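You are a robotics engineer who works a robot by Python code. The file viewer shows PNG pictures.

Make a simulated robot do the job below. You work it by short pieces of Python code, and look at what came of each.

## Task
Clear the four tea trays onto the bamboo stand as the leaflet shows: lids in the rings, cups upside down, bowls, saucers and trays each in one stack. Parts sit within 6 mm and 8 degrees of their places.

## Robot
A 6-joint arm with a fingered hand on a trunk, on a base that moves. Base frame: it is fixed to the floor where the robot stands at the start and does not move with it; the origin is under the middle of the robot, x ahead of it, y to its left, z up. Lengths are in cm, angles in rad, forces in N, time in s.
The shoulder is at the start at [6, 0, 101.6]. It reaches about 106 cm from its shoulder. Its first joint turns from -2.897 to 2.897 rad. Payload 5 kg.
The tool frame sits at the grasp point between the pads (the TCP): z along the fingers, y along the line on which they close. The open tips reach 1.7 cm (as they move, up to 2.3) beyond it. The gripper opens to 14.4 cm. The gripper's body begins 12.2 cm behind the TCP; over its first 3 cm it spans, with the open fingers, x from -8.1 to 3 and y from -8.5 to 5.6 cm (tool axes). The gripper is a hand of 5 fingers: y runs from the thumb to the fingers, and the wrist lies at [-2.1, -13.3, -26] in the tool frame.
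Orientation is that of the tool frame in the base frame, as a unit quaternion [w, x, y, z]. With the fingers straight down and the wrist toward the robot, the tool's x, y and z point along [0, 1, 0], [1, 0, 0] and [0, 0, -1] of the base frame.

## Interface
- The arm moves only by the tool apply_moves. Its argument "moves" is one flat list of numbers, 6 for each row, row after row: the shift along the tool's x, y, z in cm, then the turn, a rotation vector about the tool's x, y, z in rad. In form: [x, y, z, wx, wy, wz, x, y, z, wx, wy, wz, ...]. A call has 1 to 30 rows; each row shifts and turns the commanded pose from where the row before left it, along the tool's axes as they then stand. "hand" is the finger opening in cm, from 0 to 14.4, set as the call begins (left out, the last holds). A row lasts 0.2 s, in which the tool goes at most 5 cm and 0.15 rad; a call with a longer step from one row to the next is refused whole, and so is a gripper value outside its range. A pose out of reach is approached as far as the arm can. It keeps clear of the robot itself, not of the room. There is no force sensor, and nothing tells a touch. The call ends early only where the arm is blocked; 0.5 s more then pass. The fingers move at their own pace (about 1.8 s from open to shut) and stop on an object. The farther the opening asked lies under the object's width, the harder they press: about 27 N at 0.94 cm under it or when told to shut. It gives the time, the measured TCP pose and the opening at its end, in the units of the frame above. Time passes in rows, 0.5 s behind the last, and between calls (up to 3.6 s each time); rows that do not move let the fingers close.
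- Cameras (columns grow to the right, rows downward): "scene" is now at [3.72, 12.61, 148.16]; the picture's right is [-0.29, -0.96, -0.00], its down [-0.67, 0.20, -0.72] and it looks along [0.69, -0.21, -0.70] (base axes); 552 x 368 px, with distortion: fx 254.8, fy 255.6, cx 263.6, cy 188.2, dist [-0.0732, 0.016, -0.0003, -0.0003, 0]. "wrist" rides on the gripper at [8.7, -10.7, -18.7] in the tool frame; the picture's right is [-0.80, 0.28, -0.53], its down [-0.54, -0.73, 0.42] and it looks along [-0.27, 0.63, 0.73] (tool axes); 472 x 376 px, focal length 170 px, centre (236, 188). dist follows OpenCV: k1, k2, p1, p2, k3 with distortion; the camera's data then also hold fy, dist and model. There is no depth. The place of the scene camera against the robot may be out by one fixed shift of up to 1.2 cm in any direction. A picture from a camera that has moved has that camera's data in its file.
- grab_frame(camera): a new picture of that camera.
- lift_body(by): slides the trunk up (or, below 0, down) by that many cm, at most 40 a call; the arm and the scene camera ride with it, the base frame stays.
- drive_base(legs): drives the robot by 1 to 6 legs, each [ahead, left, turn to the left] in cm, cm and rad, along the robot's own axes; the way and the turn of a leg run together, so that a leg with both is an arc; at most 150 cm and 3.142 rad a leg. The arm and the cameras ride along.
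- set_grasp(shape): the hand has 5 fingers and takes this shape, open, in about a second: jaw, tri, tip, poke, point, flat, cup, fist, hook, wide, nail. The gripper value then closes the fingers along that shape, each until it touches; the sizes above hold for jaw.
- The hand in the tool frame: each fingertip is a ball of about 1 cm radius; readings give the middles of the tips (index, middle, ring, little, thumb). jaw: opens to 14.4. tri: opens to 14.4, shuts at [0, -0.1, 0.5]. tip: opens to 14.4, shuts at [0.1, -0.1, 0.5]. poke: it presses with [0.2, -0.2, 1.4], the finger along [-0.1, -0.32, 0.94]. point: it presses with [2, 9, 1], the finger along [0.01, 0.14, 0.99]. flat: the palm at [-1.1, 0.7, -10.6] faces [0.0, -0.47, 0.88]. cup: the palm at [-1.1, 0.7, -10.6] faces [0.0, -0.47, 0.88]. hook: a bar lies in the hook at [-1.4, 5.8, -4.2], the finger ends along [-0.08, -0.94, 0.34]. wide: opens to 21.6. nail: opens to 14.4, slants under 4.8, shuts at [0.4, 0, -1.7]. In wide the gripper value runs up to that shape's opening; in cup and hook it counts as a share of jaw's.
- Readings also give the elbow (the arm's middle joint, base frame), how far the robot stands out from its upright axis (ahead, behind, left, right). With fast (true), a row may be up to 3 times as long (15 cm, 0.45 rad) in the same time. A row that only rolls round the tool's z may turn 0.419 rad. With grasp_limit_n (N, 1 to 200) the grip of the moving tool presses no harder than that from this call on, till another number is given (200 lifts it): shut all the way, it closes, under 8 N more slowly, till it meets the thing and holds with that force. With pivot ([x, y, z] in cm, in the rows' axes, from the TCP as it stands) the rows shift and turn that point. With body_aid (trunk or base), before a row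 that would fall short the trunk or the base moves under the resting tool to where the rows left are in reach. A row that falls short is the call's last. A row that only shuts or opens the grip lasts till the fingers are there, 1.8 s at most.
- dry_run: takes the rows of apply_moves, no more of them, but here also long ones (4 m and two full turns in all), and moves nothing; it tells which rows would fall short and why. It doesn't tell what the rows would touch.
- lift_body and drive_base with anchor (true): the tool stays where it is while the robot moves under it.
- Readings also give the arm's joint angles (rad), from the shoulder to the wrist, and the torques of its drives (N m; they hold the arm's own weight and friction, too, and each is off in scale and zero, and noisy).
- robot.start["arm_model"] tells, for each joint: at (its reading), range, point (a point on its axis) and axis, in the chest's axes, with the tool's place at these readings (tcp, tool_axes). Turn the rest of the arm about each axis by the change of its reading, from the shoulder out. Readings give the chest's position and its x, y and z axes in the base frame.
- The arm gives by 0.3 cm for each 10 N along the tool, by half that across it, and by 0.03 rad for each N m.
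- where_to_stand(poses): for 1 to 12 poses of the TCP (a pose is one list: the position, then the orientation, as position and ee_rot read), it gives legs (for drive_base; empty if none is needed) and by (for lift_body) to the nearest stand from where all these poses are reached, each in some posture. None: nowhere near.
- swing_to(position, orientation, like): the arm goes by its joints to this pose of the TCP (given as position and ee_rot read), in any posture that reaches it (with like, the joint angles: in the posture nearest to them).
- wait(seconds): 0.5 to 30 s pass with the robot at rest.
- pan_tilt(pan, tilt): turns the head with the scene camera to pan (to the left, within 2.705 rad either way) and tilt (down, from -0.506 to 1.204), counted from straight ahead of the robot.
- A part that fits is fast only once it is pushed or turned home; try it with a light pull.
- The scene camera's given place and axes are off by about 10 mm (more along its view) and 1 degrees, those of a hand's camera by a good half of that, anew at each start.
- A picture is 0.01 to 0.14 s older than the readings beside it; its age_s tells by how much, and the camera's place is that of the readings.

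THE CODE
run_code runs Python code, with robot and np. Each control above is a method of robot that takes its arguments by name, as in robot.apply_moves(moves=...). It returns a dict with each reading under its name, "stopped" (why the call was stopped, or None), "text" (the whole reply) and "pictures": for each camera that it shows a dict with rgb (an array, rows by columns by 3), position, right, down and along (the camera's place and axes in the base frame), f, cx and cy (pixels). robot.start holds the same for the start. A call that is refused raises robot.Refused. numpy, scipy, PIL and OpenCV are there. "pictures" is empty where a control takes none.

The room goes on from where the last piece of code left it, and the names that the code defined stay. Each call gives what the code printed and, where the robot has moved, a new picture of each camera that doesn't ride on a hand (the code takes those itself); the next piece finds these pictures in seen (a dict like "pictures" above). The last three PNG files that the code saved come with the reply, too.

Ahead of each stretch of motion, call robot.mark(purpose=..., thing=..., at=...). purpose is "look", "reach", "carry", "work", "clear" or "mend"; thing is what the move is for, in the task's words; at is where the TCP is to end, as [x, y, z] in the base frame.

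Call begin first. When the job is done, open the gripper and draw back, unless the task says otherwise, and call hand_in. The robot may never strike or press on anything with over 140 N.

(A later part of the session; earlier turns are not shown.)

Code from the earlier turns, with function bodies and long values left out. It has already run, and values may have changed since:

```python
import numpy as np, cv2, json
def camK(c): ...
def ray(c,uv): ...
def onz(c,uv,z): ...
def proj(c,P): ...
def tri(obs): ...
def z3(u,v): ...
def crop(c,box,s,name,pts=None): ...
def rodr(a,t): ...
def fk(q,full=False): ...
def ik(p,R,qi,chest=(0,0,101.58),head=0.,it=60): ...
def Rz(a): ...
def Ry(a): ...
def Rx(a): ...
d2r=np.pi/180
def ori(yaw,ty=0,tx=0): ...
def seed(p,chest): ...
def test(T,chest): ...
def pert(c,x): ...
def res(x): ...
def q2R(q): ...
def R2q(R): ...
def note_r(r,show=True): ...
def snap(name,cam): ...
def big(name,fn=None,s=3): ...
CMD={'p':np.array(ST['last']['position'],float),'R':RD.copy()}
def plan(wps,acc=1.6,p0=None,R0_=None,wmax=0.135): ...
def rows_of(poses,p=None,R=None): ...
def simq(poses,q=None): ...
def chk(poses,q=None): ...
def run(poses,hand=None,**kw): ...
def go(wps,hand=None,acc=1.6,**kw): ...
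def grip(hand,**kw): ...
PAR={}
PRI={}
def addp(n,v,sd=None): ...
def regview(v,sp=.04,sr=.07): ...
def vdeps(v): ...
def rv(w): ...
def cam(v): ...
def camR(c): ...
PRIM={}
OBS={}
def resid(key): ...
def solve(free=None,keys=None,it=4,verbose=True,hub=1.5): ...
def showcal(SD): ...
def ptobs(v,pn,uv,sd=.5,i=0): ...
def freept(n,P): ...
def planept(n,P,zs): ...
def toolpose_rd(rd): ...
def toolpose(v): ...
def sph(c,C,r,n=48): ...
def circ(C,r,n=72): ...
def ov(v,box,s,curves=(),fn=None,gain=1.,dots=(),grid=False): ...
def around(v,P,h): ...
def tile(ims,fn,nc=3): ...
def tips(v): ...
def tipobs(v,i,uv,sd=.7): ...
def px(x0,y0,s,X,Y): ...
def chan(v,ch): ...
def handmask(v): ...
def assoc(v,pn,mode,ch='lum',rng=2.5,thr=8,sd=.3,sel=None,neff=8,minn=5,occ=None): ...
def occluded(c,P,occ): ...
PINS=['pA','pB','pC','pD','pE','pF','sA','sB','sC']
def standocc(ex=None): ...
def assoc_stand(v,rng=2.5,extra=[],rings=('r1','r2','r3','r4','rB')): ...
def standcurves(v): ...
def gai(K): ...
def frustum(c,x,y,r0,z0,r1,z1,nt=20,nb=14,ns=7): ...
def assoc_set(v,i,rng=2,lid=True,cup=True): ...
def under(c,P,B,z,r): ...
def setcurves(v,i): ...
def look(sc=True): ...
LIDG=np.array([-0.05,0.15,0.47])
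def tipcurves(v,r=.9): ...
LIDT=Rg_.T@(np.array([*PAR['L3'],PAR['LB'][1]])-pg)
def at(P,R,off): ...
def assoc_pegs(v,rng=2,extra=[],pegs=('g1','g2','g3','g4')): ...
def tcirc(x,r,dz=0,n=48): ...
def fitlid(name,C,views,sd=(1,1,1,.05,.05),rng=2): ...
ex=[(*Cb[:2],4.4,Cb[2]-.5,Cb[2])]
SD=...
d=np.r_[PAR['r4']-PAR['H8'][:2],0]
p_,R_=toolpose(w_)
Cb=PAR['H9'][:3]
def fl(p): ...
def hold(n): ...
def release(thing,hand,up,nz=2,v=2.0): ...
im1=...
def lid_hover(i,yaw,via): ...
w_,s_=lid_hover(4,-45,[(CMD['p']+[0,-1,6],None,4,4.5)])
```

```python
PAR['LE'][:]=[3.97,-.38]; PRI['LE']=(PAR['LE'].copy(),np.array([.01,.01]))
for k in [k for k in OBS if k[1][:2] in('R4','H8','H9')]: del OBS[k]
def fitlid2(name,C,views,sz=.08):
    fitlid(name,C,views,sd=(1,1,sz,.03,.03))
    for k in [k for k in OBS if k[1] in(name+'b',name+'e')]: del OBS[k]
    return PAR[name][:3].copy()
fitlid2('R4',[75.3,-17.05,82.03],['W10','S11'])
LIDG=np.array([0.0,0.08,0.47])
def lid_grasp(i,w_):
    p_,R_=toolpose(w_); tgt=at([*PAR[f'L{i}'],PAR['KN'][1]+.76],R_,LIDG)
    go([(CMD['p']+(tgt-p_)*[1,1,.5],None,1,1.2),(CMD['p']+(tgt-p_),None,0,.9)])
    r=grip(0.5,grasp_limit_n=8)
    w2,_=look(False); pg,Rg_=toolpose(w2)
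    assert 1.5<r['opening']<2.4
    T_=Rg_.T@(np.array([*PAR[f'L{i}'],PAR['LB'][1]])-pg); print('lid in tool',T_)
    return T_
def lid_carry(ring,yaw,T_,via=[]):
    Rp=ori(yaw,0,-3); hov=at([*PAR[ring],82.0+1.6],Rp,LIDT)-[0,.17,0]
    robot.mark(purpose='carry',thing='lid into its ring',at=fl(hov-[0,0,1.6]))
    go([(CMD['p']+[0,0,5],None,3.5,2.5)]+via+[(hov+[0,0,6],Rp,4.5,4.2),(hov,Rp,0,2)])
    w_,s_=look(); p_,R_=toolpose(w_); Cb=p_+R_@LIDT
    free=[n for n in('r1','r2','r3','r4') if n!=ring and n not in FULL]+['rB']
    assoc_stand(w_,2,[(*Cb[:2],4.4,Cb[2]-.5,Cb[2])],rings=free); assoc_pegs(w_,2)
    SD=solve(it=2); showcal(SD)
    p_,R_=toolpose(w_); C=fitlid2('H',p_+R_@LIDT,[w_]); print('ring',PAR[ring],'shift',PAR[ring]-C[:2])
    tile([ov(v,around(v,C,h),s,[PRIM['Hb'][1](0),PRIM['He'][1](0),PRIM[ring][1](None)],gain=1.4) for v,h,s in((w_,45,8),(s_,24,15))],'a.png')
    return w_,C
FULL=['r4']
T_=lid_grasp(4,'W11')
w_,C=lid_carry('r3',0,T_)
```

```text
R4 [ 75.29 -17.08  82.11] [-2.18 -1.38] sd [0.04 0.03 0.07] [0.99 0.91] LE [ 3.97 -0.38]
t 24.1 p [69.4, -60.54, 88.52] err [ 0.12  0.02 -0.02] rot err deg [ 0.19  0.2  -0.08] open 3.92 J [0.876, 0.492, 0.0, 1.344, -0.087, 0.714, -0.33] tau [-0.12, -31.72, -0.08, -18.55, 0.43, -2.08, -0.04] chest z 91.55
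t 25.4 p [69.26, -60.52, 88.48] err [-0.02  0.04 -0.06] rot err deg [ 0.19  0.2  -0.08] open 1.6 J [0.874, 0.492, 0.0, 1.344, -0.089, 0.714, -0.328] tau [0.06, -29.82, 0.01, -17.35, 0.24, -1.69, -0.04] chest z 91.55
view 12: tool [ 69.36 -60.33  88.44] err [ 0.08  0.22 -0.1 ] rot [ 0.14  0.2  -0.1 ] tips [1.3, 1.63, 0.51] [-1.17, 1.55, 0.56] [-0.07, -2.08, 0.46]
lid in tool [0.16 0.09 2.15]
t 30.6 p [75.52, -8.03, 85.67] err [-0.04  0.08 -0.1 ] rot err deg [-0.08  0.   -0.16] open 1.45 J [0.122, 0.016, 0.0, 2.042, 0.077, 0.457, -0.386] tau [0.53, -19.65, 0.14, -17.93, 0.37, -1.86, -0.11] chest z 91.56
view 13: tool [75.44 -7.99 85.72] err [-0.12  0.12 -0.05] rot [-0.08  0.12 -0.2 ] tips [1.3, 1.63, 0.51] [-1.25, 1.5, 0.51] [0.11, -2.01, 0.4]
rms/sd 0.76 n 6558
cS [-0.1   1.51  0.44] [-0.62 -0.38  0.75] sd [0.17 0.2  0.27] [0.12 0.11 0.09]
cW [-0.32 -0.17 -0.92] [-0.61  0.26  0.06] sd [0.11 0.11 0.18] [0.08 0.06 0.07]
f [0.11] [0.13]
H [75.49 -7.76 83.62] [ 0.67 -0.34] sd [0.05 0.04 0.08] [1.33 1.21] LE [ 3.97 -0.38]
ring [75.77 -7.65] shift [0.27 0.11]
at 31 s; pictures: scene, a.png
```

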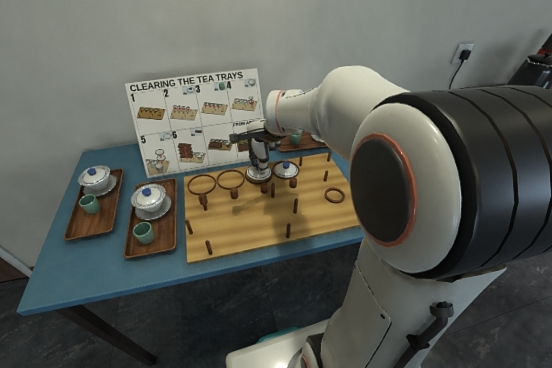

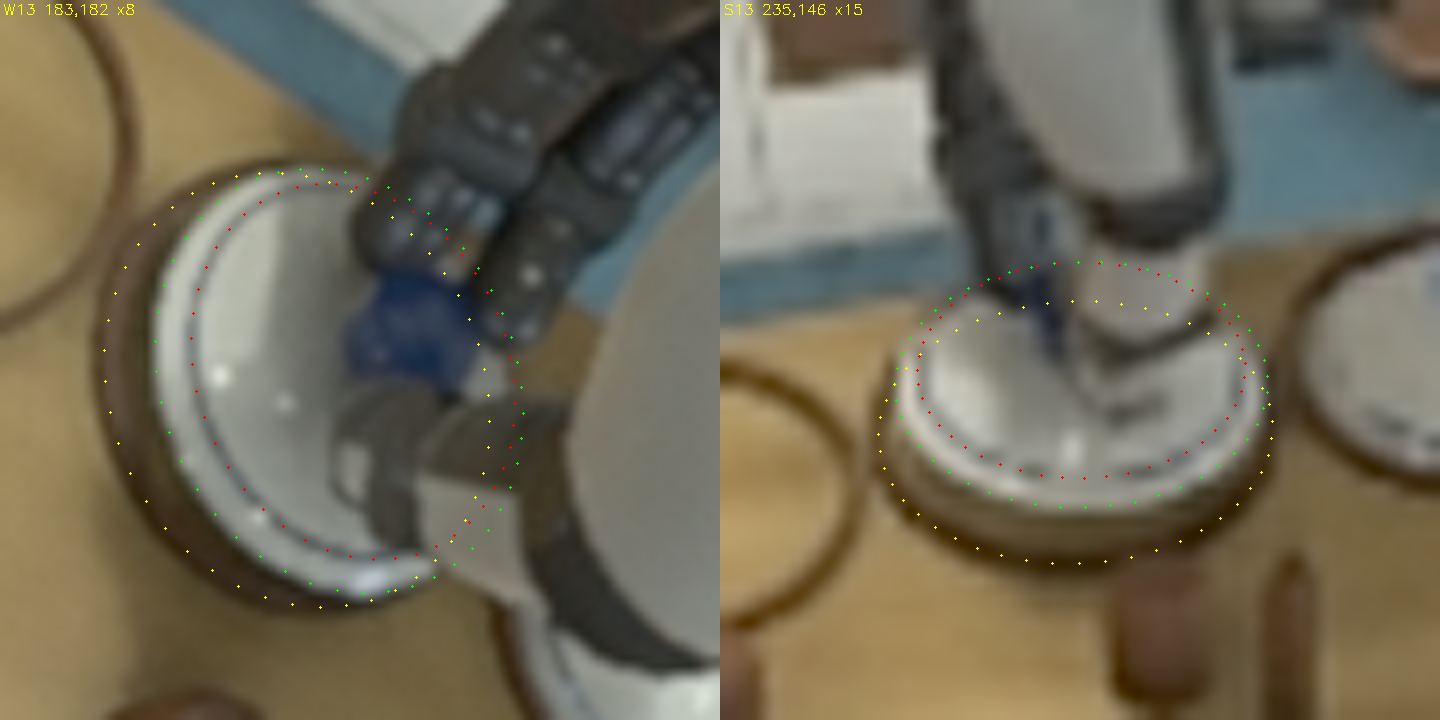

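```python
def lid_set(ring,w_,C):
    p_,R_=toolpose(w_); d=np.r_[PAR[ring]-C[:2],0]; dz=84.1-p_[2]
    go([(CMD['p']+d+[0,0,dz*.45],None,.5,.8),(CMD['p']+d+[0,0,dz],None,0,.5)])
    w2,s2=look(False); p_,R_=toolpose(w2); C=fitlid2('H',p_+R_@LIDT,[w2]); e=C[:2]-PAR[ring]; print('off centre',e)
    assert np.linalg.norm(e)<.3
    release('lid in its ring',3.8,[0,0,2.5]); FULL.append(ring)
    w2,s2=look(); C=fitlid2('H',[*PAR[ring],82.05],[w2]); print('final off centre',C[:2]-PAR[ring])
    return [ov(v,around(v,C,h),s,[PRIM['Hb'][1](0),PRIM[ring][1](None)],gain=1.5) for v,h,s in((w2,40,8),(s2,20,16))]
im1=lid_set('r3',w_,C)
w_,s_=lid_hover(2,30,[(CMD['p']+[0,1,6],None,4,4.5)])
tile(im1+[ov(w_,around(w_,[*PAR['L2'],86],80),4,setcurves(w_,2)+tipcurves(w_),gain=1.3)],'a.png',2); big(w_,'b.png',2)
```

```text
t 31.5 p [75.77, -7.84, 84.31] err [-0.06  0.15  0.22] rot err deg [-0.16 -0.24 -0.25] open 1.52 J [0.115, 0.04, 0.0, 2.056, 0.094, 0.408, -0.375] tau [0.39, -15.39, -0.13, -13.93, 0.2, -1.48, -0.15] chest z 91.57
view 14: tool [75.78 -7.88 84.21] err [-0.06  0.11  0.12] rot [-0.19 -0.1  -0.23] tips [1.3, 1.63, 0.51] [-1.25, 1.5, 0.51] [0.09, -2.04, 0.3]
H [75.79 -7.68 82.04] [-0.08 -0.33] sd [0.05 0.04 0.08] [1.3  1.29] LE [ 3.97 -0.38]
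off centre [ 0.02 -0.04]
t 33.6 p [75.74, -7.93, 86.51] err [-0.09  0.06 -0.08] rot err deg [-0.24  0.16 -0.25] open 4.05 J [0.119, 0.014, 0.0, 2.025, 0.058, 0.478, -0.374] tau [0.73, -19.73, -0.02, -17.39, 0.47, -1.86, -0.1] chest z 91.55
view 15: tool [75.66 -7.98 86.5 ] err [-0.17  0.01 -0.09] rot [-0.21  0.09 -0.18] tips [1.26, 2.88, 0.49] [-1.14, 2.93, 0.64] [-0.01, -3.12, 0.46]
H [75.73 -7.72 82.1 ] [-1.78 -2.31] sd [0.04 0.04 0.08] [1.25 1.1 ] LE [ 3.97 -0.38]
final off centre [-0.04 -0.07]
t 36.7 p [71.13, 25.27, 90.98] err [-0.21  0.04 -0.09] rot err deg [-0.11  0.2   0.1 ] open 4.05 J [-0.471, 0.065, 0.0, 1.855, -0.089, 0.613, -0.257] tau [0.43, -21.19, 0.0, -18.2, 0.29, -2.09, -0.11] chest z 91.61
view 16: tool [71.03 25.36 90.87] err [-0.31  0.13 -0.21] rot [-0.03  0.24  0.17] tips [1.26, 2.88, 0.49] [-1.14, 2.93, 0.64] [-0.01, -3.12, 0.46]
L [71.42 25.43] B [71.41 25.42] C [61.23 27.29] [('kn2', 32, 0.73), ('lb2', 14, 2.5), ('bw2', 9, 1.26), ('sa2', 23, 1.28), ('cu2', 48, 0.65)]
at 37 s; pictures: scene, a.png, b.png
```

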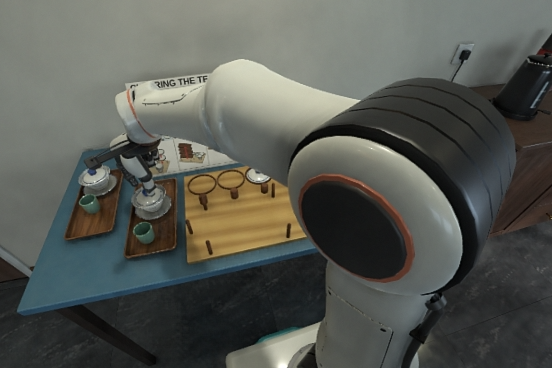

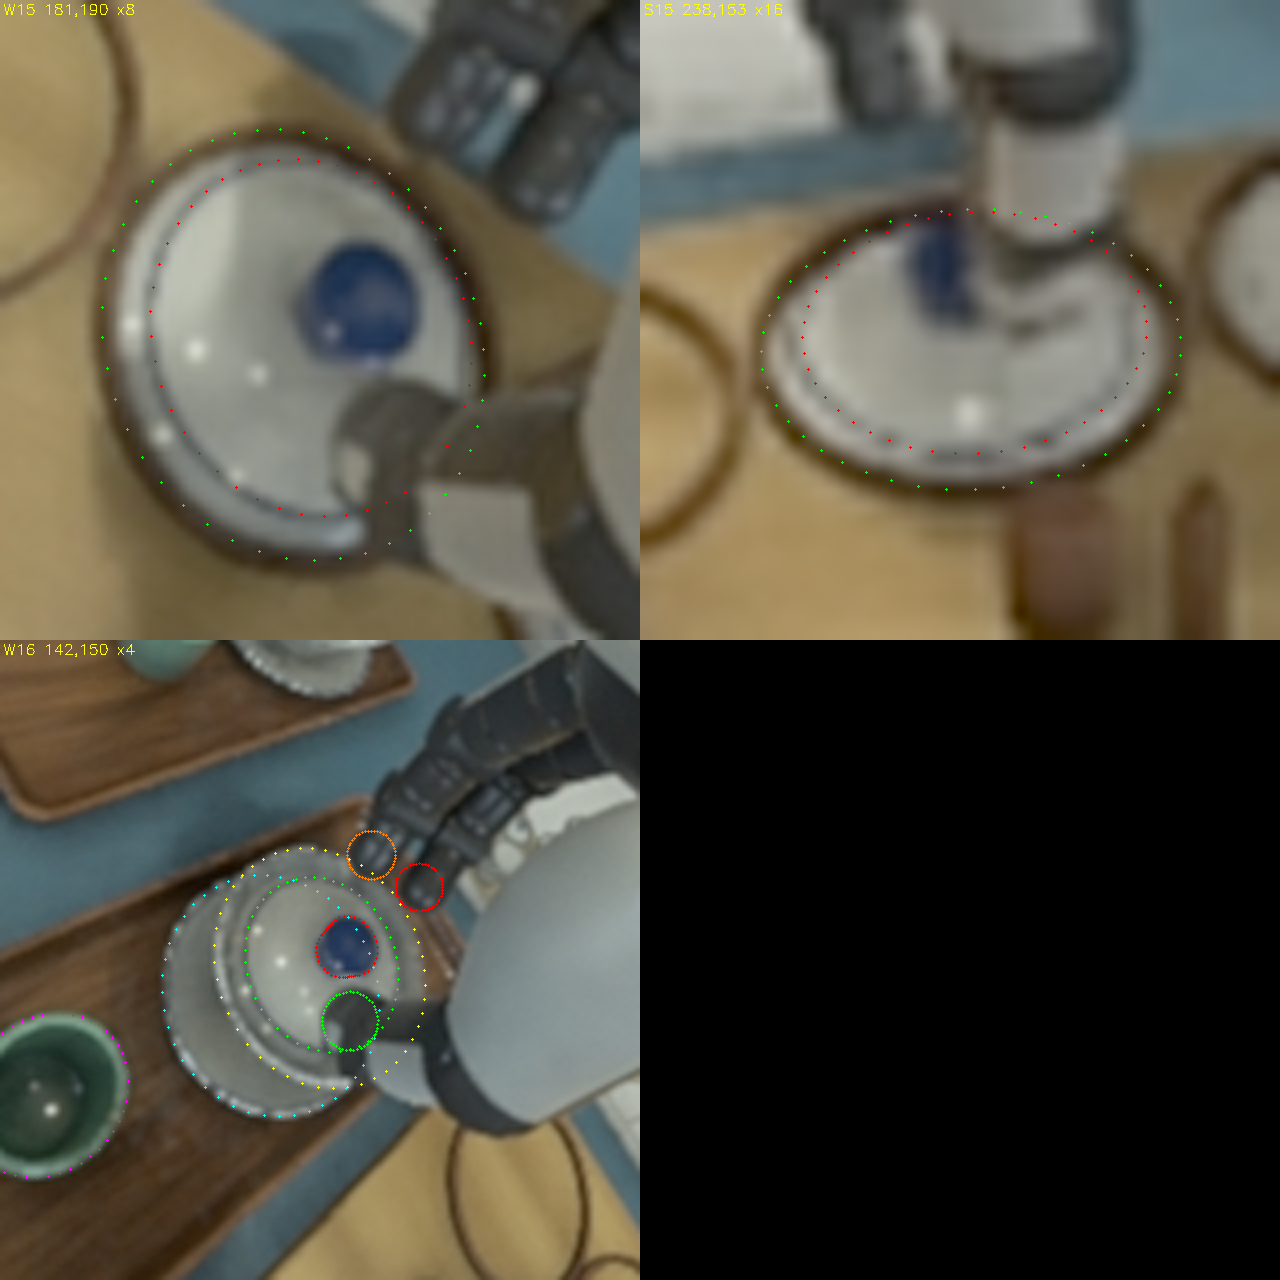

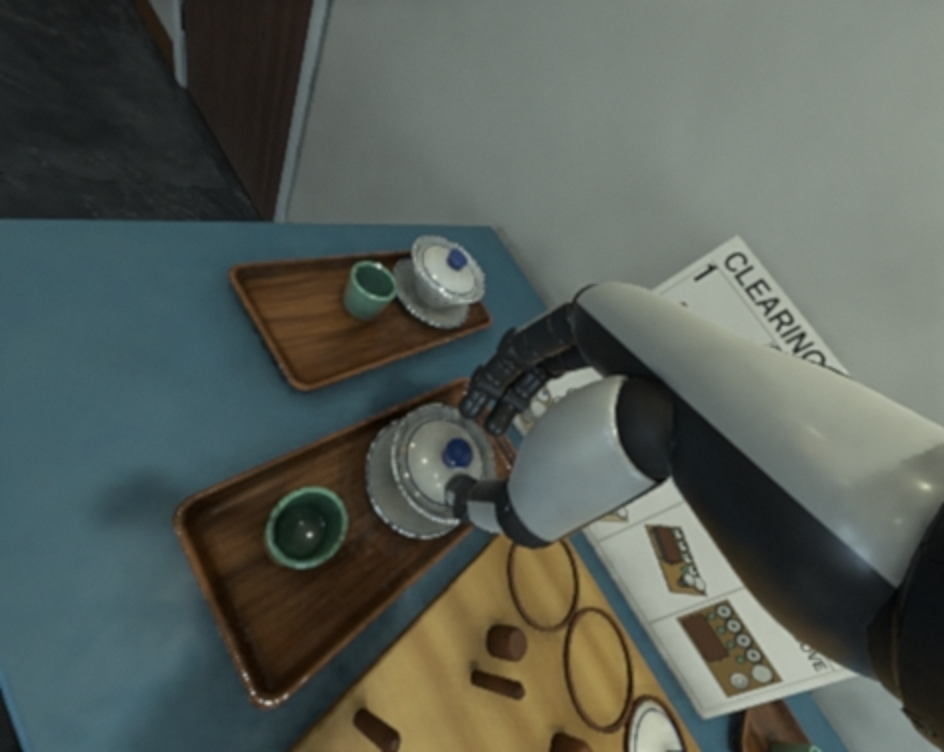

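```python
assoc_stand('W16',2,rings=('r1','r2')); assoc_pegs('W16',2); assoc_set('W16',1,3); OBS.pop(('W16','lb2'),None)
SD=solve(it=2); showcal(SD); print({n:PAR[n] for n in['L1','L2','KN','zs','CU','SA','BW']})
T_=lid_grasp(2,'W16')
w_,C=lid_carry('r2',8,T_)
```

```text
rms/sd 0.77 n 7030
cS [-0.18  1.34  0.36] [-0.75 -0.35  0.72] sd [0.12 0.17 0.23] [0.1  0.09 0.07]
cW [-0.36 -0.18 -0.96] [-0.61  0.26  0.05] sd [0.1  0.09 0.16] [0.07 0.06 0.06]
f [0.11] [0.18]
{'L1': array([85.87, 42.42]), 'L2': array([71.46, 25.51]), 'KN': array([ 0.94, 87.24,  1.14, 88.31]), 'zs': array([81.51]), 'CU': array([ 1.68, 80.9 ,  2.34, 85.12]), 'SA': array([ 5.23, 82.24]), 'BW': array([ 4.76, 86.54])}
t 37.7 p [71.57, 25.51, 88.64] err [-0.12  0.16 -0.03] rot err deg [-0.1  0.2 -0. ] open 4.05 J [-0.471, 0.094, 0.0, 1.88, -0.065, 0.55, -0.248] tau [0.02, -21.73, 0.03, -17.61, 0.14, -2.08, -0.03] chest z 91.61
t 39.0 p [71.56, 25.52, 88.63] err [-0.13  0.17 -0.04] rot err deg [-0.1  0.2 -0. ] open 2.03 J [-0.471, 0.094, 0.0, 1.88, -0.065, 0.55, -0.246] tau [0.24, -21.66, -0.02, -18.52, 0.23, -2.05, -0.05] chest z 91.61
view 17: tool [71.57 25.43 88.57] err [-0.12  0.08 -0.1 ] rot [-0.14  0.18  0.14] tips [1.22, 1.77, 0.47] [-1.32, 1.75, 0.52] [0.0, -1.98, 0.38]
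lid in tool [ 0.13 -0.16  2.21]
t 42.1 p [75.82, 1.52, 85.73] err [-0.16  0.23 -0.04] rot err deg [ 0.1   0.24 -0.04] open 1.58 J [-0.051, 0.031, 0.0, 2.025, 0.033, 0.457, -0.319] tau [-0.15, -20.36, 0.05, -18.14, 0.4, -2.15, -0.01] chest z 91.61
view 18: tool [75.68  1.37 85.75] err [-0.3   0.08 -0.02] rot [-0.08  0.16 -0.1 ] tips [1.2, 1.68, 0.57] [-1.18, 1.81, 0.65] [0.04, -1.87, 0.42]
rms/sd 0.77 n 7265
cS [-0.13  1.32  0.41] [-0.76 -0.35  0.71] sd [0.12 0.17 0.22] [0.1  0.09 0.07]
cW [-0.34 -0.16 -0.91] [-0.6   0.26  0.05] sd [0.1  0.09 0.16] [0.07 0.06 0.06]
f [0.13] [0.19]
H [75.91  1.45 83.6 ] [-0.1  -0.29] sd [0.05 0.03 0.08] [1.19 1.21] LE [ 3.97 -0.38]
ring [76.25  1.51] shift [0.34 0.06]
at 42 s; pictures: scene, a.png
```

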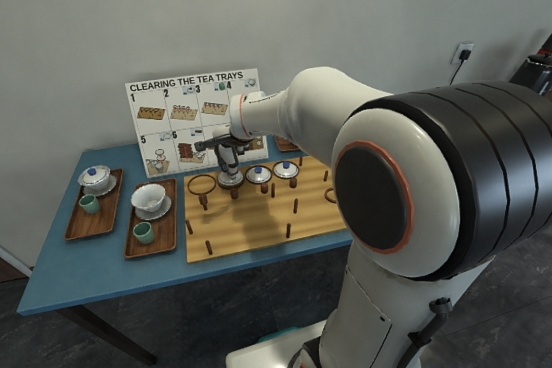

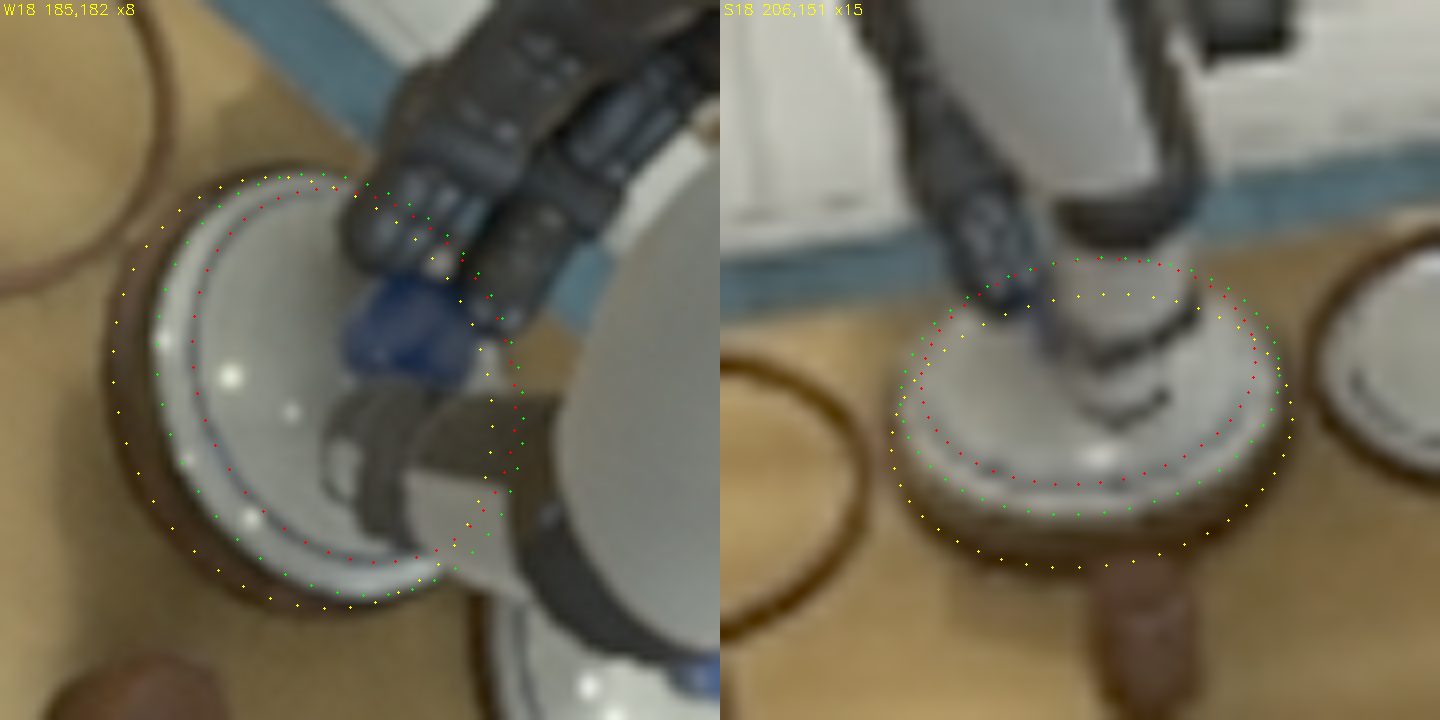

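```python
import inspect
def lid_set(ring,w_,C):
    p_,R_=toolpose(w_); d=np.r_[PAR[ring]-C[:2],0]; dz=84.2-p_[2]
    go([(CMD['p']+d+[0,0,dz*.45],None,.5,.8),(CMD['p']+d+[0,0,dz],None,0,.5)])
    w2,s2=look(False); p_,R_=toolpose(w2); C=fitlid2('H',p_+R_@LIDT,[w2]); e=C[:2]-PAR[ring]; print('off centre',e)
    assert np.linalg.norm(e)<.3
    release('lid in its ring',3.8,[0,0,2.5]); FULL.append(ring)
    w2,s2=look(); C=fitlid2('H',[*PAR[ring],82.05],[w2]); print('final off centre',C[:2]-PAR[ring])
    return [ov(v,around(v,C,h),s,[PRIM['Hb'][1](0),PRIM[ring][1](None)],gain=1.5) for v,h,s in((w2,40,8),(s2,20,16))]
im1=lid_set('r2',w_,C)
w_,s_=lid_hover(1,38,[(CMD['p']+[0,1,7.5],None,4,4.5)])
tile(im1+[ov(w_,around(w_,[*PAR['L1'],86],80),4,setcurves(w_,1)+tipcurves(w_),gain=1.3)],'a.png',2)
```

```text
t 43.1 p [76.31, 1.51, 84.41] err [-0.02  0.16  0.2 ] rot err deg [0.11 0.08 0.03] open 1.59 J [-0.052, 0.058, 0.0, 2.033, 0.054, 0.414, -0.319] tau [0.85, -19.44, 0.07, -16.1, 0.28, -1.83, -0.11] chest z 91.61
view 19: tool [76.1   1.5  84.22] err [-0.23  0.15  0.01] rot [-0.04 -0.03  0.12] tips [1.2, 1.68, 0.57] [-1.16, 1.78, 0.42] [-0.1, -1.97, 0.34]
H [76.25  1.39 82.04] [-1.31 -0.55] sd [0.05 0.04 0.08] [1.27 1.32] LE [ 3.97 -0.38]
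off centre [-0.   -0.12]
t 45.4 p [76.3, 1.53, 86.92] err [-0.03  0.18  0.21] rot err deg [-0.05  0.07 -0.05] open 3.81 J [-0.052, 0.033, 0.0, 1.997, 0.014, 0.487, -0.314] tau [0.71, -20.22, 0.06, -17.36, 0.4, -1.96, -0.09] chest z 91.61
view 20: tool [76.44  1.66 86.8 ] err [0.12 0.31 0.09] rot [0.16 0.12 0.11] tips [1.2, 2.76, 0.43] [-1.17, 2.9, 0.47] [-0.02, -3.11, 0.37]
H [76.51  1.5  82.07] [-1.29 -1.9 ] sd [0.05 0.03 0.08] [1.24 1.15] LE [ 3.97 -0.38]
final off centre [ 0.25 -0.01]
t 49.3 p [85.66, 42.18, 91.14] err [-0.12  0.05  0.11] rot err deg [0.01 0.17 0.31] open 3.81 J [-0.567, 0.723, 0.0, 0.918, -0.161, 0.942, -0.386] tau [0.53, -35.43, 0.01, -18.24, 0.42, -1.97, -0.06] chest z 91.6
view 21: tool [85.69 42.28 91.  ] err [-0.09  0.15 -0.04] rot [-0.09  0.24  0.25] tips [1.2, 2.76, 0.43] [-1.17, 2.9, 0.47] [-0.02, -3.11, 0.37]
L [85.87 42.36] B [85.9  42.38] C [76.77 43.45] [('kn1', 30, 0.53), ('lb1', 14, 2.86), ('bw1', 6, 0.17), ('sa1', 21, 0.79), ('cu1', 48, 0.97)]
at 49 s; pictures: scene, a.png
```

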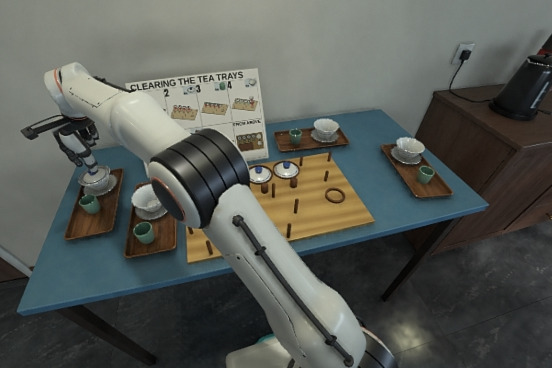

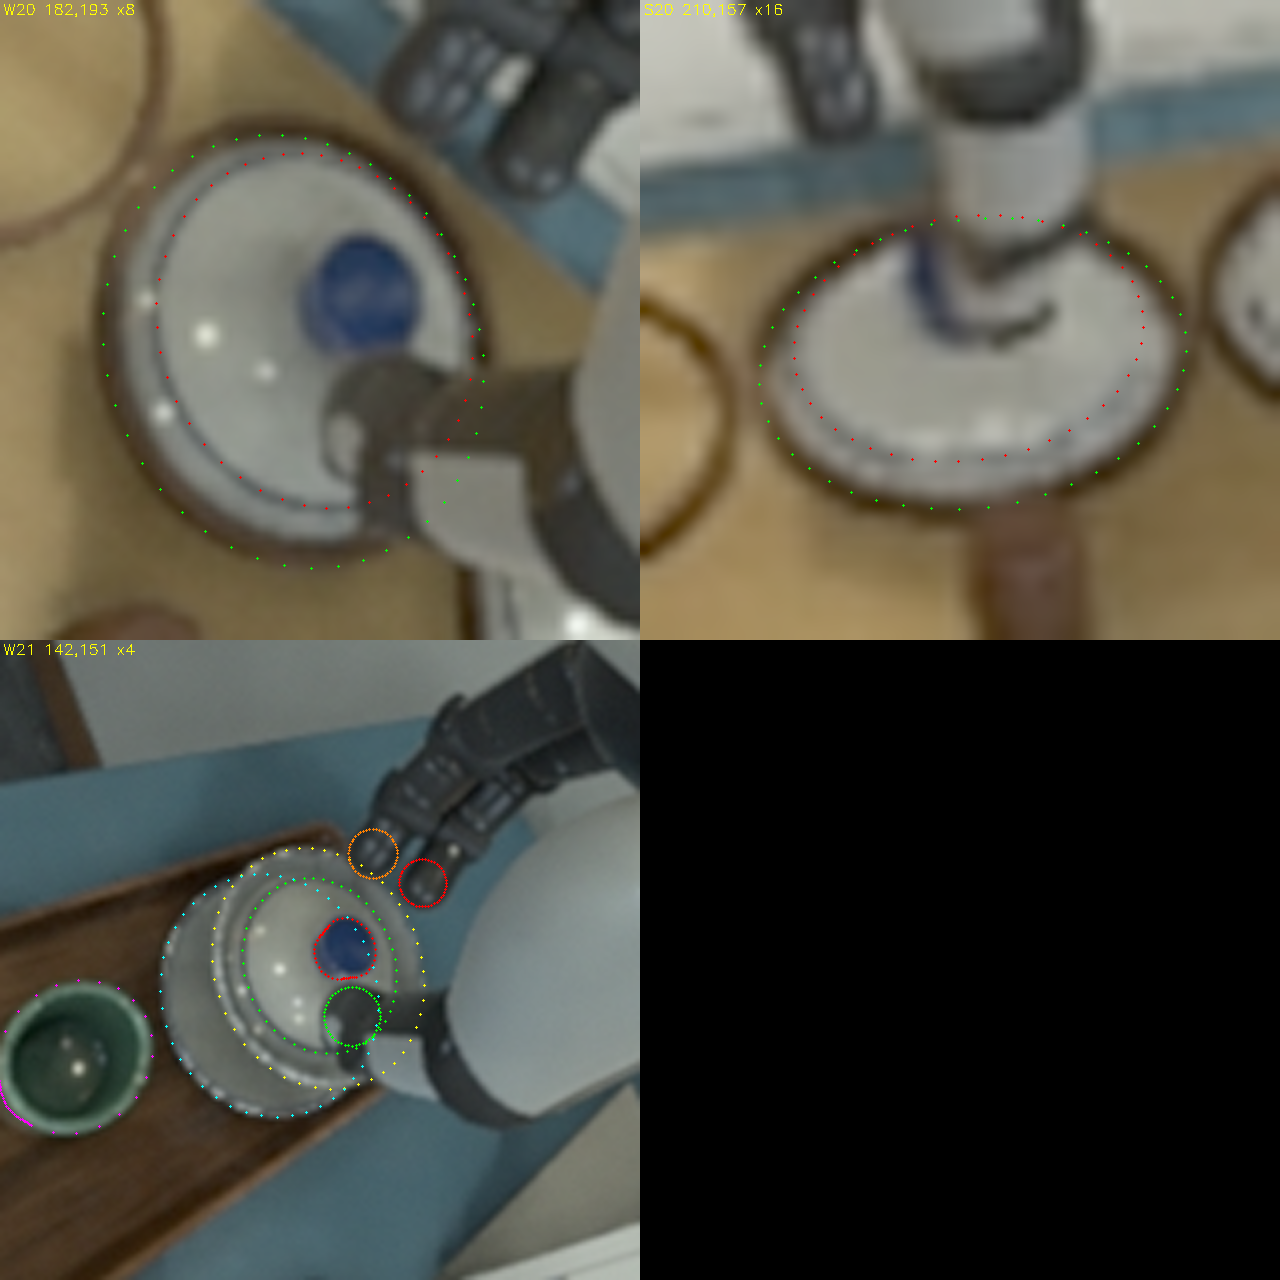

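```python
for k in PRI:
    if k[0]=='v' and PRI[k][1][0]<.09: PRI[k][1][:3]=.09
regview.__defaults__=(.09,.08)
OBS.pop(('W21','lb1'),None)
assoc_stand('W20',2,rings=('r1',)); assoc_pegs('W20',2)
assoc_set('S21',4,2,lid=False); assoc_set('S21',3,2,lid=False); assoc_stand('S21',1.5,rings=('rB',))
SD=solve(it=2); showcal(SD); print({n:PAR[n] for n in['L1','vW20','vW21','KN','zs']})
T_=lid_grasp(1,'W21')
w_,C=lid_carry('r1',15,T_)
```

```text
rms/sd 0.77 n 7987
cS [-0.16  1.22  0.46] [-0.79 -0.34  0.73] sd [0.12 0.16 0.23] [0.09 0.08 0.07]
cW [-0.34 -0.2  -0.87] [-0.62  0.29  0.1 ] sd [0.11 0.1  0.16] [0.07 0.06 0.06]
f [0.07] [0.13]
{'L1': array([86. , 42.4]), 'vW20': array([-0.01,  0.09, -0.07, -0.  ,  0.  ,  0.  ]), 'vW21': array([-0.05,  0.01, -0.02, -0.  , -0.  ,  0.  ]), 'KN': array([ 0.95, 87.21,  1.14, 88.28]), 'zs': array([81.47])}
t 50.3 p [86.11, 42.42, 88.68] err [0.04 0.24 0.18] rot err deg [-0.04  0.33  0.31] open 3.81 J [-0.565, 0.74, 0.0, 0.948, -0.138, 0.89, -0.379] tau [0.43, -36.11, -0.1, -18.42, 0.42, -1.98, -0.07] chest z 91.6
t 51.6 p [86.08, 42.44, 88.64] err [0.01 0.26 0.14] rot err deg [0.01 0.17 0.31] open 2.03 J [-0.565, 0.738, 0.0, 0.949, -0.138, 0.887, -0.377] tau [0.3, -35.98, -0.05, -19.1, 0.41, -1.95, -0.05] chest z 91.59
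view 22: tool [85.99 42.31 88.59] err [-0.09  0.14  0.09] rot [-0.13  0.29  0.15] tips [1.18, 1.91, 0.5] [-1.21, 1.89, 0.46] [0.1, -1.89, 0.33]
lid in tool [ 0.05 -0.04  2.27]
t 55.2 p [76.68, 10.46, 85.81] err [0.09 0.1  0.04] rot err deg [ 0.01 -0.02  0.28] open 2.03 J [-0.206, 0.091, 0.0, 1.955, -0.017, 0.461, -0.253] tau [0.14, -21.31, -0.12, -17.62, 0.3, -2.13, 0.0] chest z 91.68
view 23: tool [76.58 10.45 85.82] err [-0.01  0.09  0.05] rot [ 0.11 -0.09  0.26] tips [1.18, 1.91, 0.5] [-1.19, 1.78, 0.46] [0.1, -1.89, 0.33]
rms/sd 0.77 n 8196
cS [-0.15  1.22  0.46] [-0.8  -0.34  0.73] sd [0.12 0.16 0.23] [0.09 0.08 0.07]
cW [-0.34 -0.19 -0.86] [-0.62  0.29  0.1 ] sd [0.1  0.1  0.16] [0.07 0.06 0.06]
f [0.06] [0.1]
H [76.84 10.32 83.58] [-1.04  0.18] sd [0.06 0.03 0.08] [1.25 1.38] LE [ 3.97 -0.38]
ring [76.84 10.66] shift [-0.    0.34]
at 55 s; pictures: scene, a.png
```

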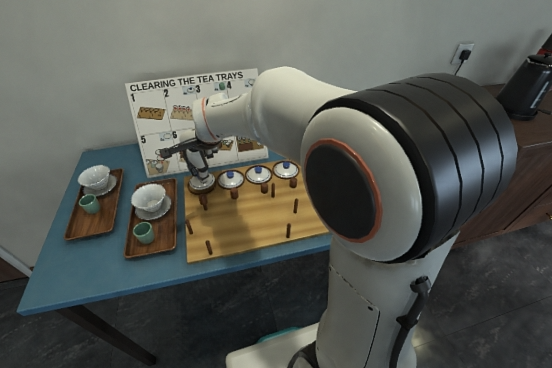

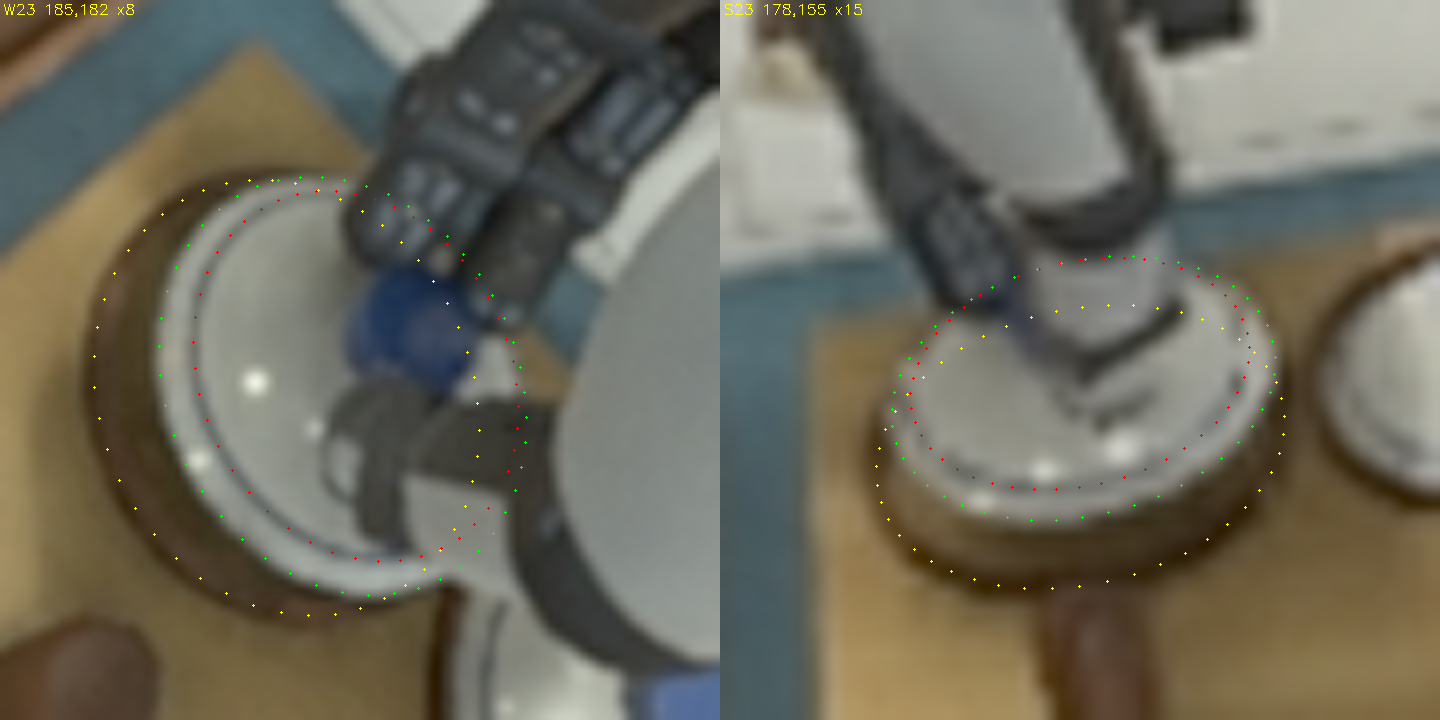

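```python
im1=lid_set('r1',w_,C)
tile(im1,'a.png',2)
# trays: rounded rectangles at rim height
def rrect(x,y,a,L,W_,rc,z,n=10):
    P=[]
    for k,(sx,sy) in enumerate([(1,1),(-1,1),(-1,-1),(1,-1)]):
        t=np.linspace(0,np.pi/2,5)+k*np.pi/2; C=np.array([sx*(L/2-rc),sy*(W_/2-rc)])
        arc=C+rc*np.c_[np.cos(t),np.sin(t)]
        sx2,sy2=[(-1,1),(-1,-1),(1,-1),(1,1)][k]; nxt=np.array([sx2*(L/2-rc),sy2*(W_/2-rc)])+rc*np.array([np.cos(t[-1]),np.sin(t[-1])])
        m=2*n if k%2==0 else n
        P+=list(arc)+[arc[-1]+(nxt-arc[-1])*u for u in np.linspace(0,1,m+2)[1:-1]]
    P=np.array(P)@np.array([[np.cos(a),np.sin(a)],[-np.sin(a),np.cos(a)]])+[x,y]
    return np.c_[P,np.full(len(P),z)]
addp('TR',[27,13.5,1.2,81.8],2)
cor={1:[(193,721),(338,695),(371,505),None],2:[(372,775),(526,750),(529,534),(405,552)],3:[(840,457),(1048,432),None,(820,396)]}
for i in cor: print(i,[onz(cam('S3'),z3(*u),81.8)[:2] for u in cor[i] if u])
print(4,[onz(cam('S21'),u,81.8)[:2] for u in [(380,144),(419,201),(453,194)]])
big('S21','b.png')
```

```text
t 56.2 p [76.67, 10.65, 84.34] err [ 0.08 -0.05  0.14] rot err deg [ 0.01 -0.02  0.28] open 1.81 J [-0.213, 0.108, 0.0, 1.974, -0.007, 0.415, -0.237] tau [0.27, -21.2, -0.03, -16.59, 0.27, -1.97, -0.05] chest z 91.68
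view 24: tool [76.53 10.68 84.15] err [-0.06 -0.02 -0.05] rot [ 0.08 -0.1   0.32] tips [1.36, 1.79, 0.44] [-1.29, 1.77, 0.42] [-0.12, -1.9, 0.43]
H [76.79 10.61 81.97] [-0.56 -0.74] sd [0.06 0.03 0.08] [1.24 1.36] LE [ 3.97 -0.38]
off centre [-0.05 -0.05]
t 58.4 p [76.56, 10.83, 86.66] err [-0.03  0.13 -0.04] rot err deg [ 0.01 -0.02  0.28] open 3.99 J [-0.216, 0.086, 0.0, 1.939, -0.045, 0.485, -0.23] tau [0.32, -20.69, 0.0, -18.0, 0.31, -2.02, -0.12] chest z 91.68
view 25: tool [76.72 10.91 86.67] err [ 0.13  0.21 -0.03] rot [ 0.1  -0.08  0.35] tips [1.32, 2.85, 0.53] [-1.33, 2.9, 0.41] [0.03, -2.97, 0.37]
H [77.02 10.69 82.06] [-1.11 -1.01] sd [0.05 0.03 0.08] [1.24 1.18] LE [ 3.97 -0.38]
final off centre [0.18 0.03]
1 [array([66.48, 49.18]), array([65.65, 36.4 ]), array([93.08, 35.76])]
2 [array([56.15, 32.7 ]), array([54.9 , 20.08]), array([82.23, 18.24]), array([83.52, 31.39])]
3 [array([ 84.67, -18.25]), array([ 81.67, -44.64]), array([ 97.98, -20.18])]
4 [array([ 78.16, -55.72]), array([ 49.95, -49.69]), array([ 48.99, -62.11])]
at 58 s; pictures: scene, a.png, b.png
```

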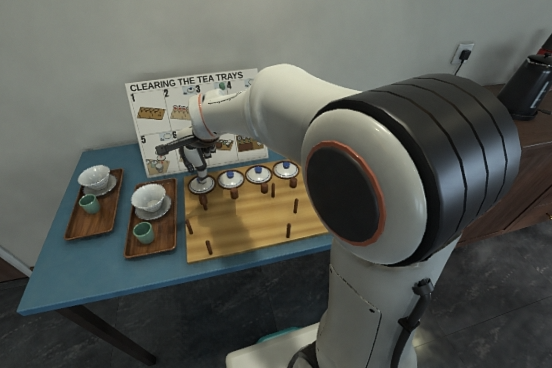

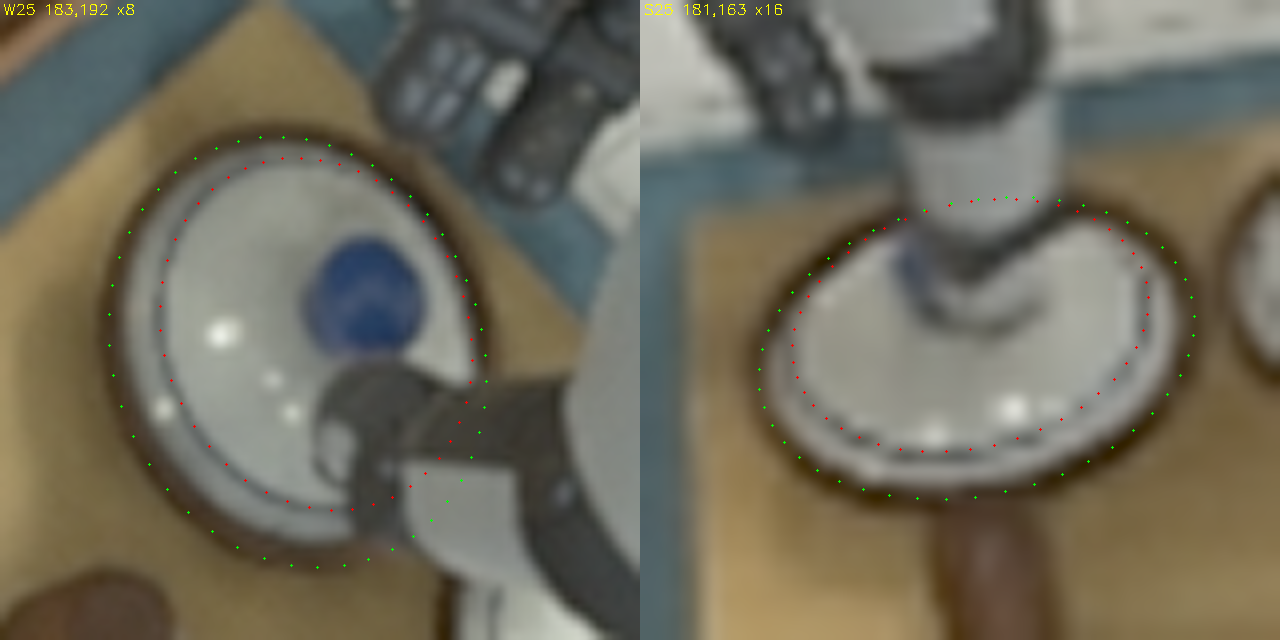

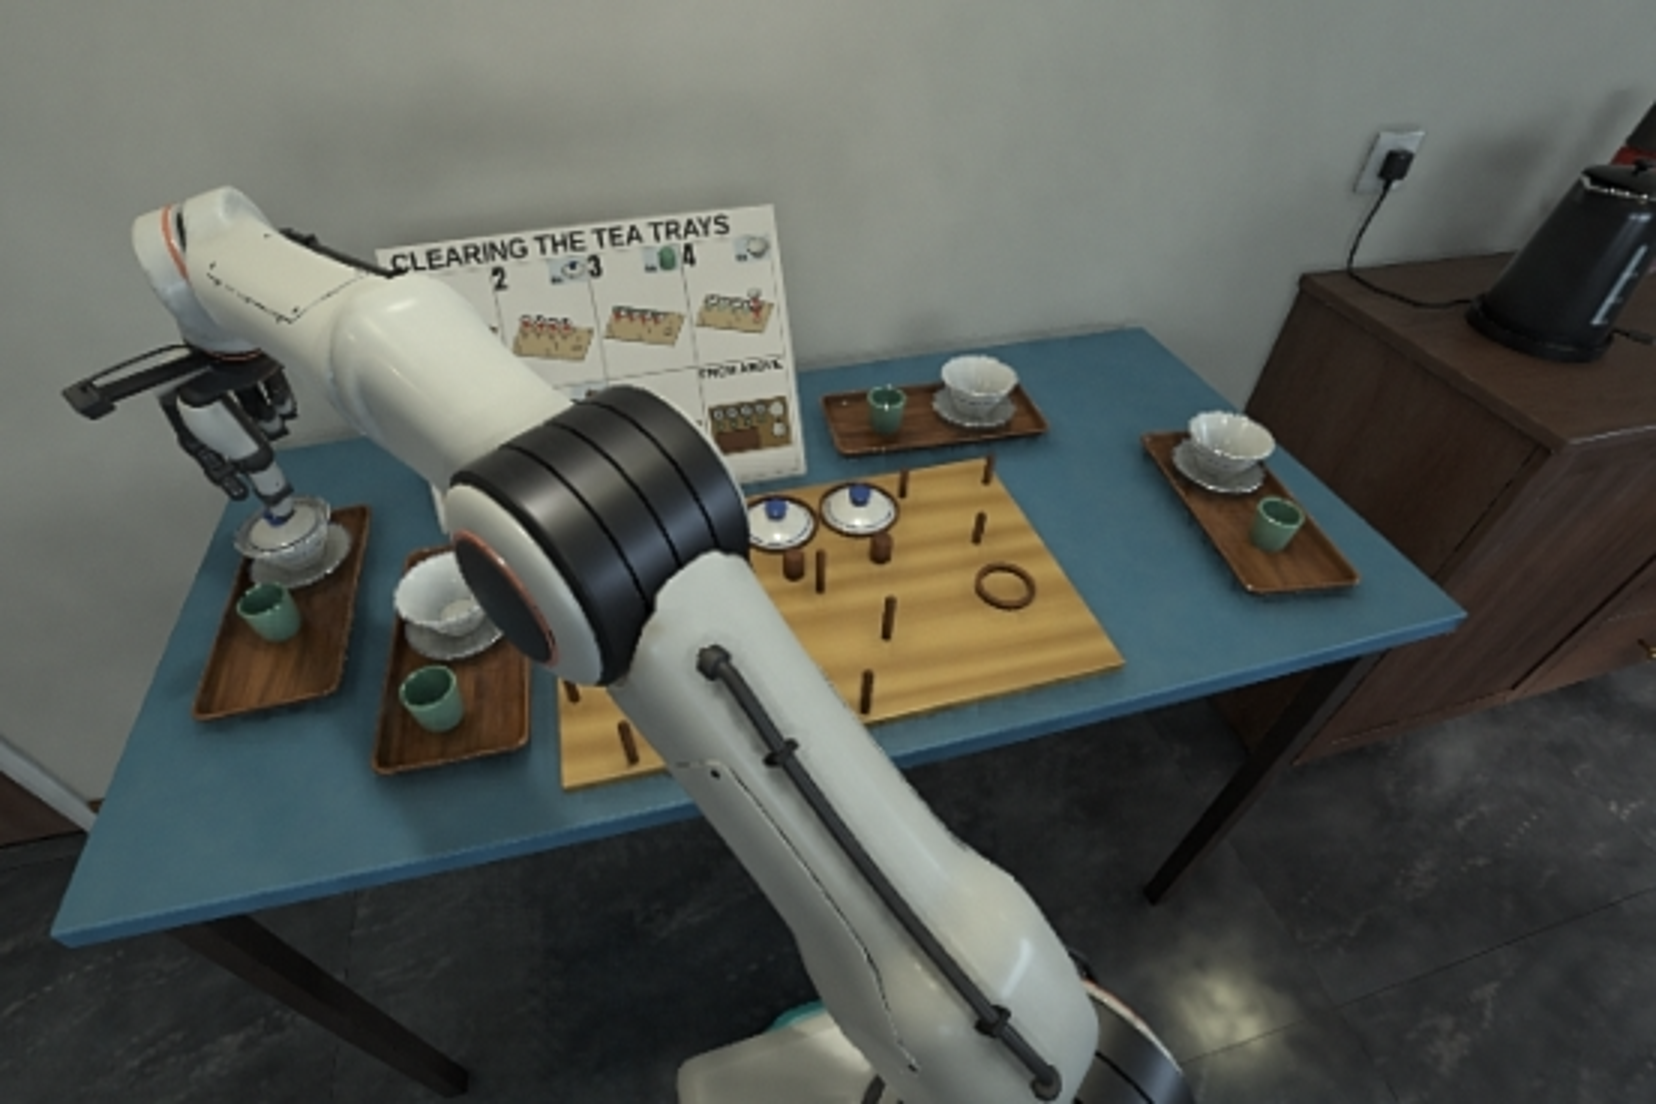

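```python
init={1:(79.8,42.5,-2),2:(69.2,25.6,-4),3:(89.8,-32.3,-96.5),4:(62.5,-58.7,-10)}
for i,(x,y,a) in init.items():
    addp(f'T{i}',[x,y,a*d2r]); PRIM[f'tr{i}']=([f'T{i}','TR'],lambda c,i=i:rrect(*PAR[f'T{i}'],*PAR['TR']),'loop')
def setocc(i,cup=True,bowl=True,sau=True):
    B=PAR[f'B{i}']; o=[]
    if bowl: o+=[(*B,5.2,86.3,86.6),(*B,3.9,83,85.5)]
    if sau: o+=[(*B,5.6,82,82.3)]
    if cup: o+=[(*PAR[f'C{i}'],2.8,82,85.2)]
    return o
def assoc_tray(v,i,rng=2,occ=None):
    def sel(c,P):
        x,y,a=PAR[f'T{i}']; t=np.roll(P,-1,0)-np.roll(P,1,0); n=np.c_[t[:,1],-t[:,0]]; n/=np.linalg.norm(n,axis=1,keepdims=True)
        d=c['position']-P; return (n*d[:,:2]).sum(1)<0.55*d[:,2]
    return assoc(v,f'tr{i}','up','blue',rng,thr=5,occ=setocc(i) if occ is None else occ,sel=sel,neff=20)
TV={1:['S0','S3','W16','W21'],2:['S0','S3','W16','W23','W25'],3:['S3','S21','W3','W4','W7'],4:['S21','W3','W4','W11']}
for it in range(4):
    for i in TV:
        for v in TV[i]: assoc_tray(v,i,[6,4,2,1.5][it])
    SD=solve(free=['TR','T1','T2','T3','T4'],it=2)
for n in ['TR','T1','T2','T3','T4']: print(n,PAR[n],PAR[n][2]/d2r,SD[n])
tile([ov('W16',(70,100,270,370),3,[PRIM['tr1'][1](0),PRIM['tr2'][1](0)],gain=1.3),ov('W4',(40,120,300,376),3,[PRIM['tr3'][1](0),PRIM['tr4'][1](0)],gain=1.3),ov('W11',(140,150,300,376),3,[PRIM['tr4'][1](0)],gain=1.3),ov('S21',(370,125,470,210),7,[PRIM['tr4'][1](0)],gain=1.3)],'a.png',2)
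def tp(v,P): p_,R_=toolpose(v); return np.array(P,float)@R_.T+p_
tile([ov(v,around(v,tp(v,[0,-3,-11]),h),s,gain=1.7) for v,h,s in(('S3',50,7),('S4',44,8),('S16',50,7),('S21',44,8))],'b.png',2)
```

```text
rms/sd 1.26 n 752
rms/sd 1.07 n 763
rms/sd 0.97 n 749
rms/sd 0.94 n 745
TR [27.58 13.35  1.63 81.64] 93.50373246995325 [0.03 0.02 0.04 0.02]
T1 [80.11 42.8  -0.03] -1.6563377074164871 [0.02 0.01 0.  ]
T2 [69.54 25.64 -0.06] -3.698670171165929 [0.02 0.01 0.  ]
T3 [ 90.27 -32.65  -1.69] -96.80582341675512 [0.01 0.02 0.  ]
T4 [ 62.18 -58.77  -0.2 ] -11.17707808652082 [0.05 0.02 0.  ]
at 58 s; pictures: a.png, b.png
```

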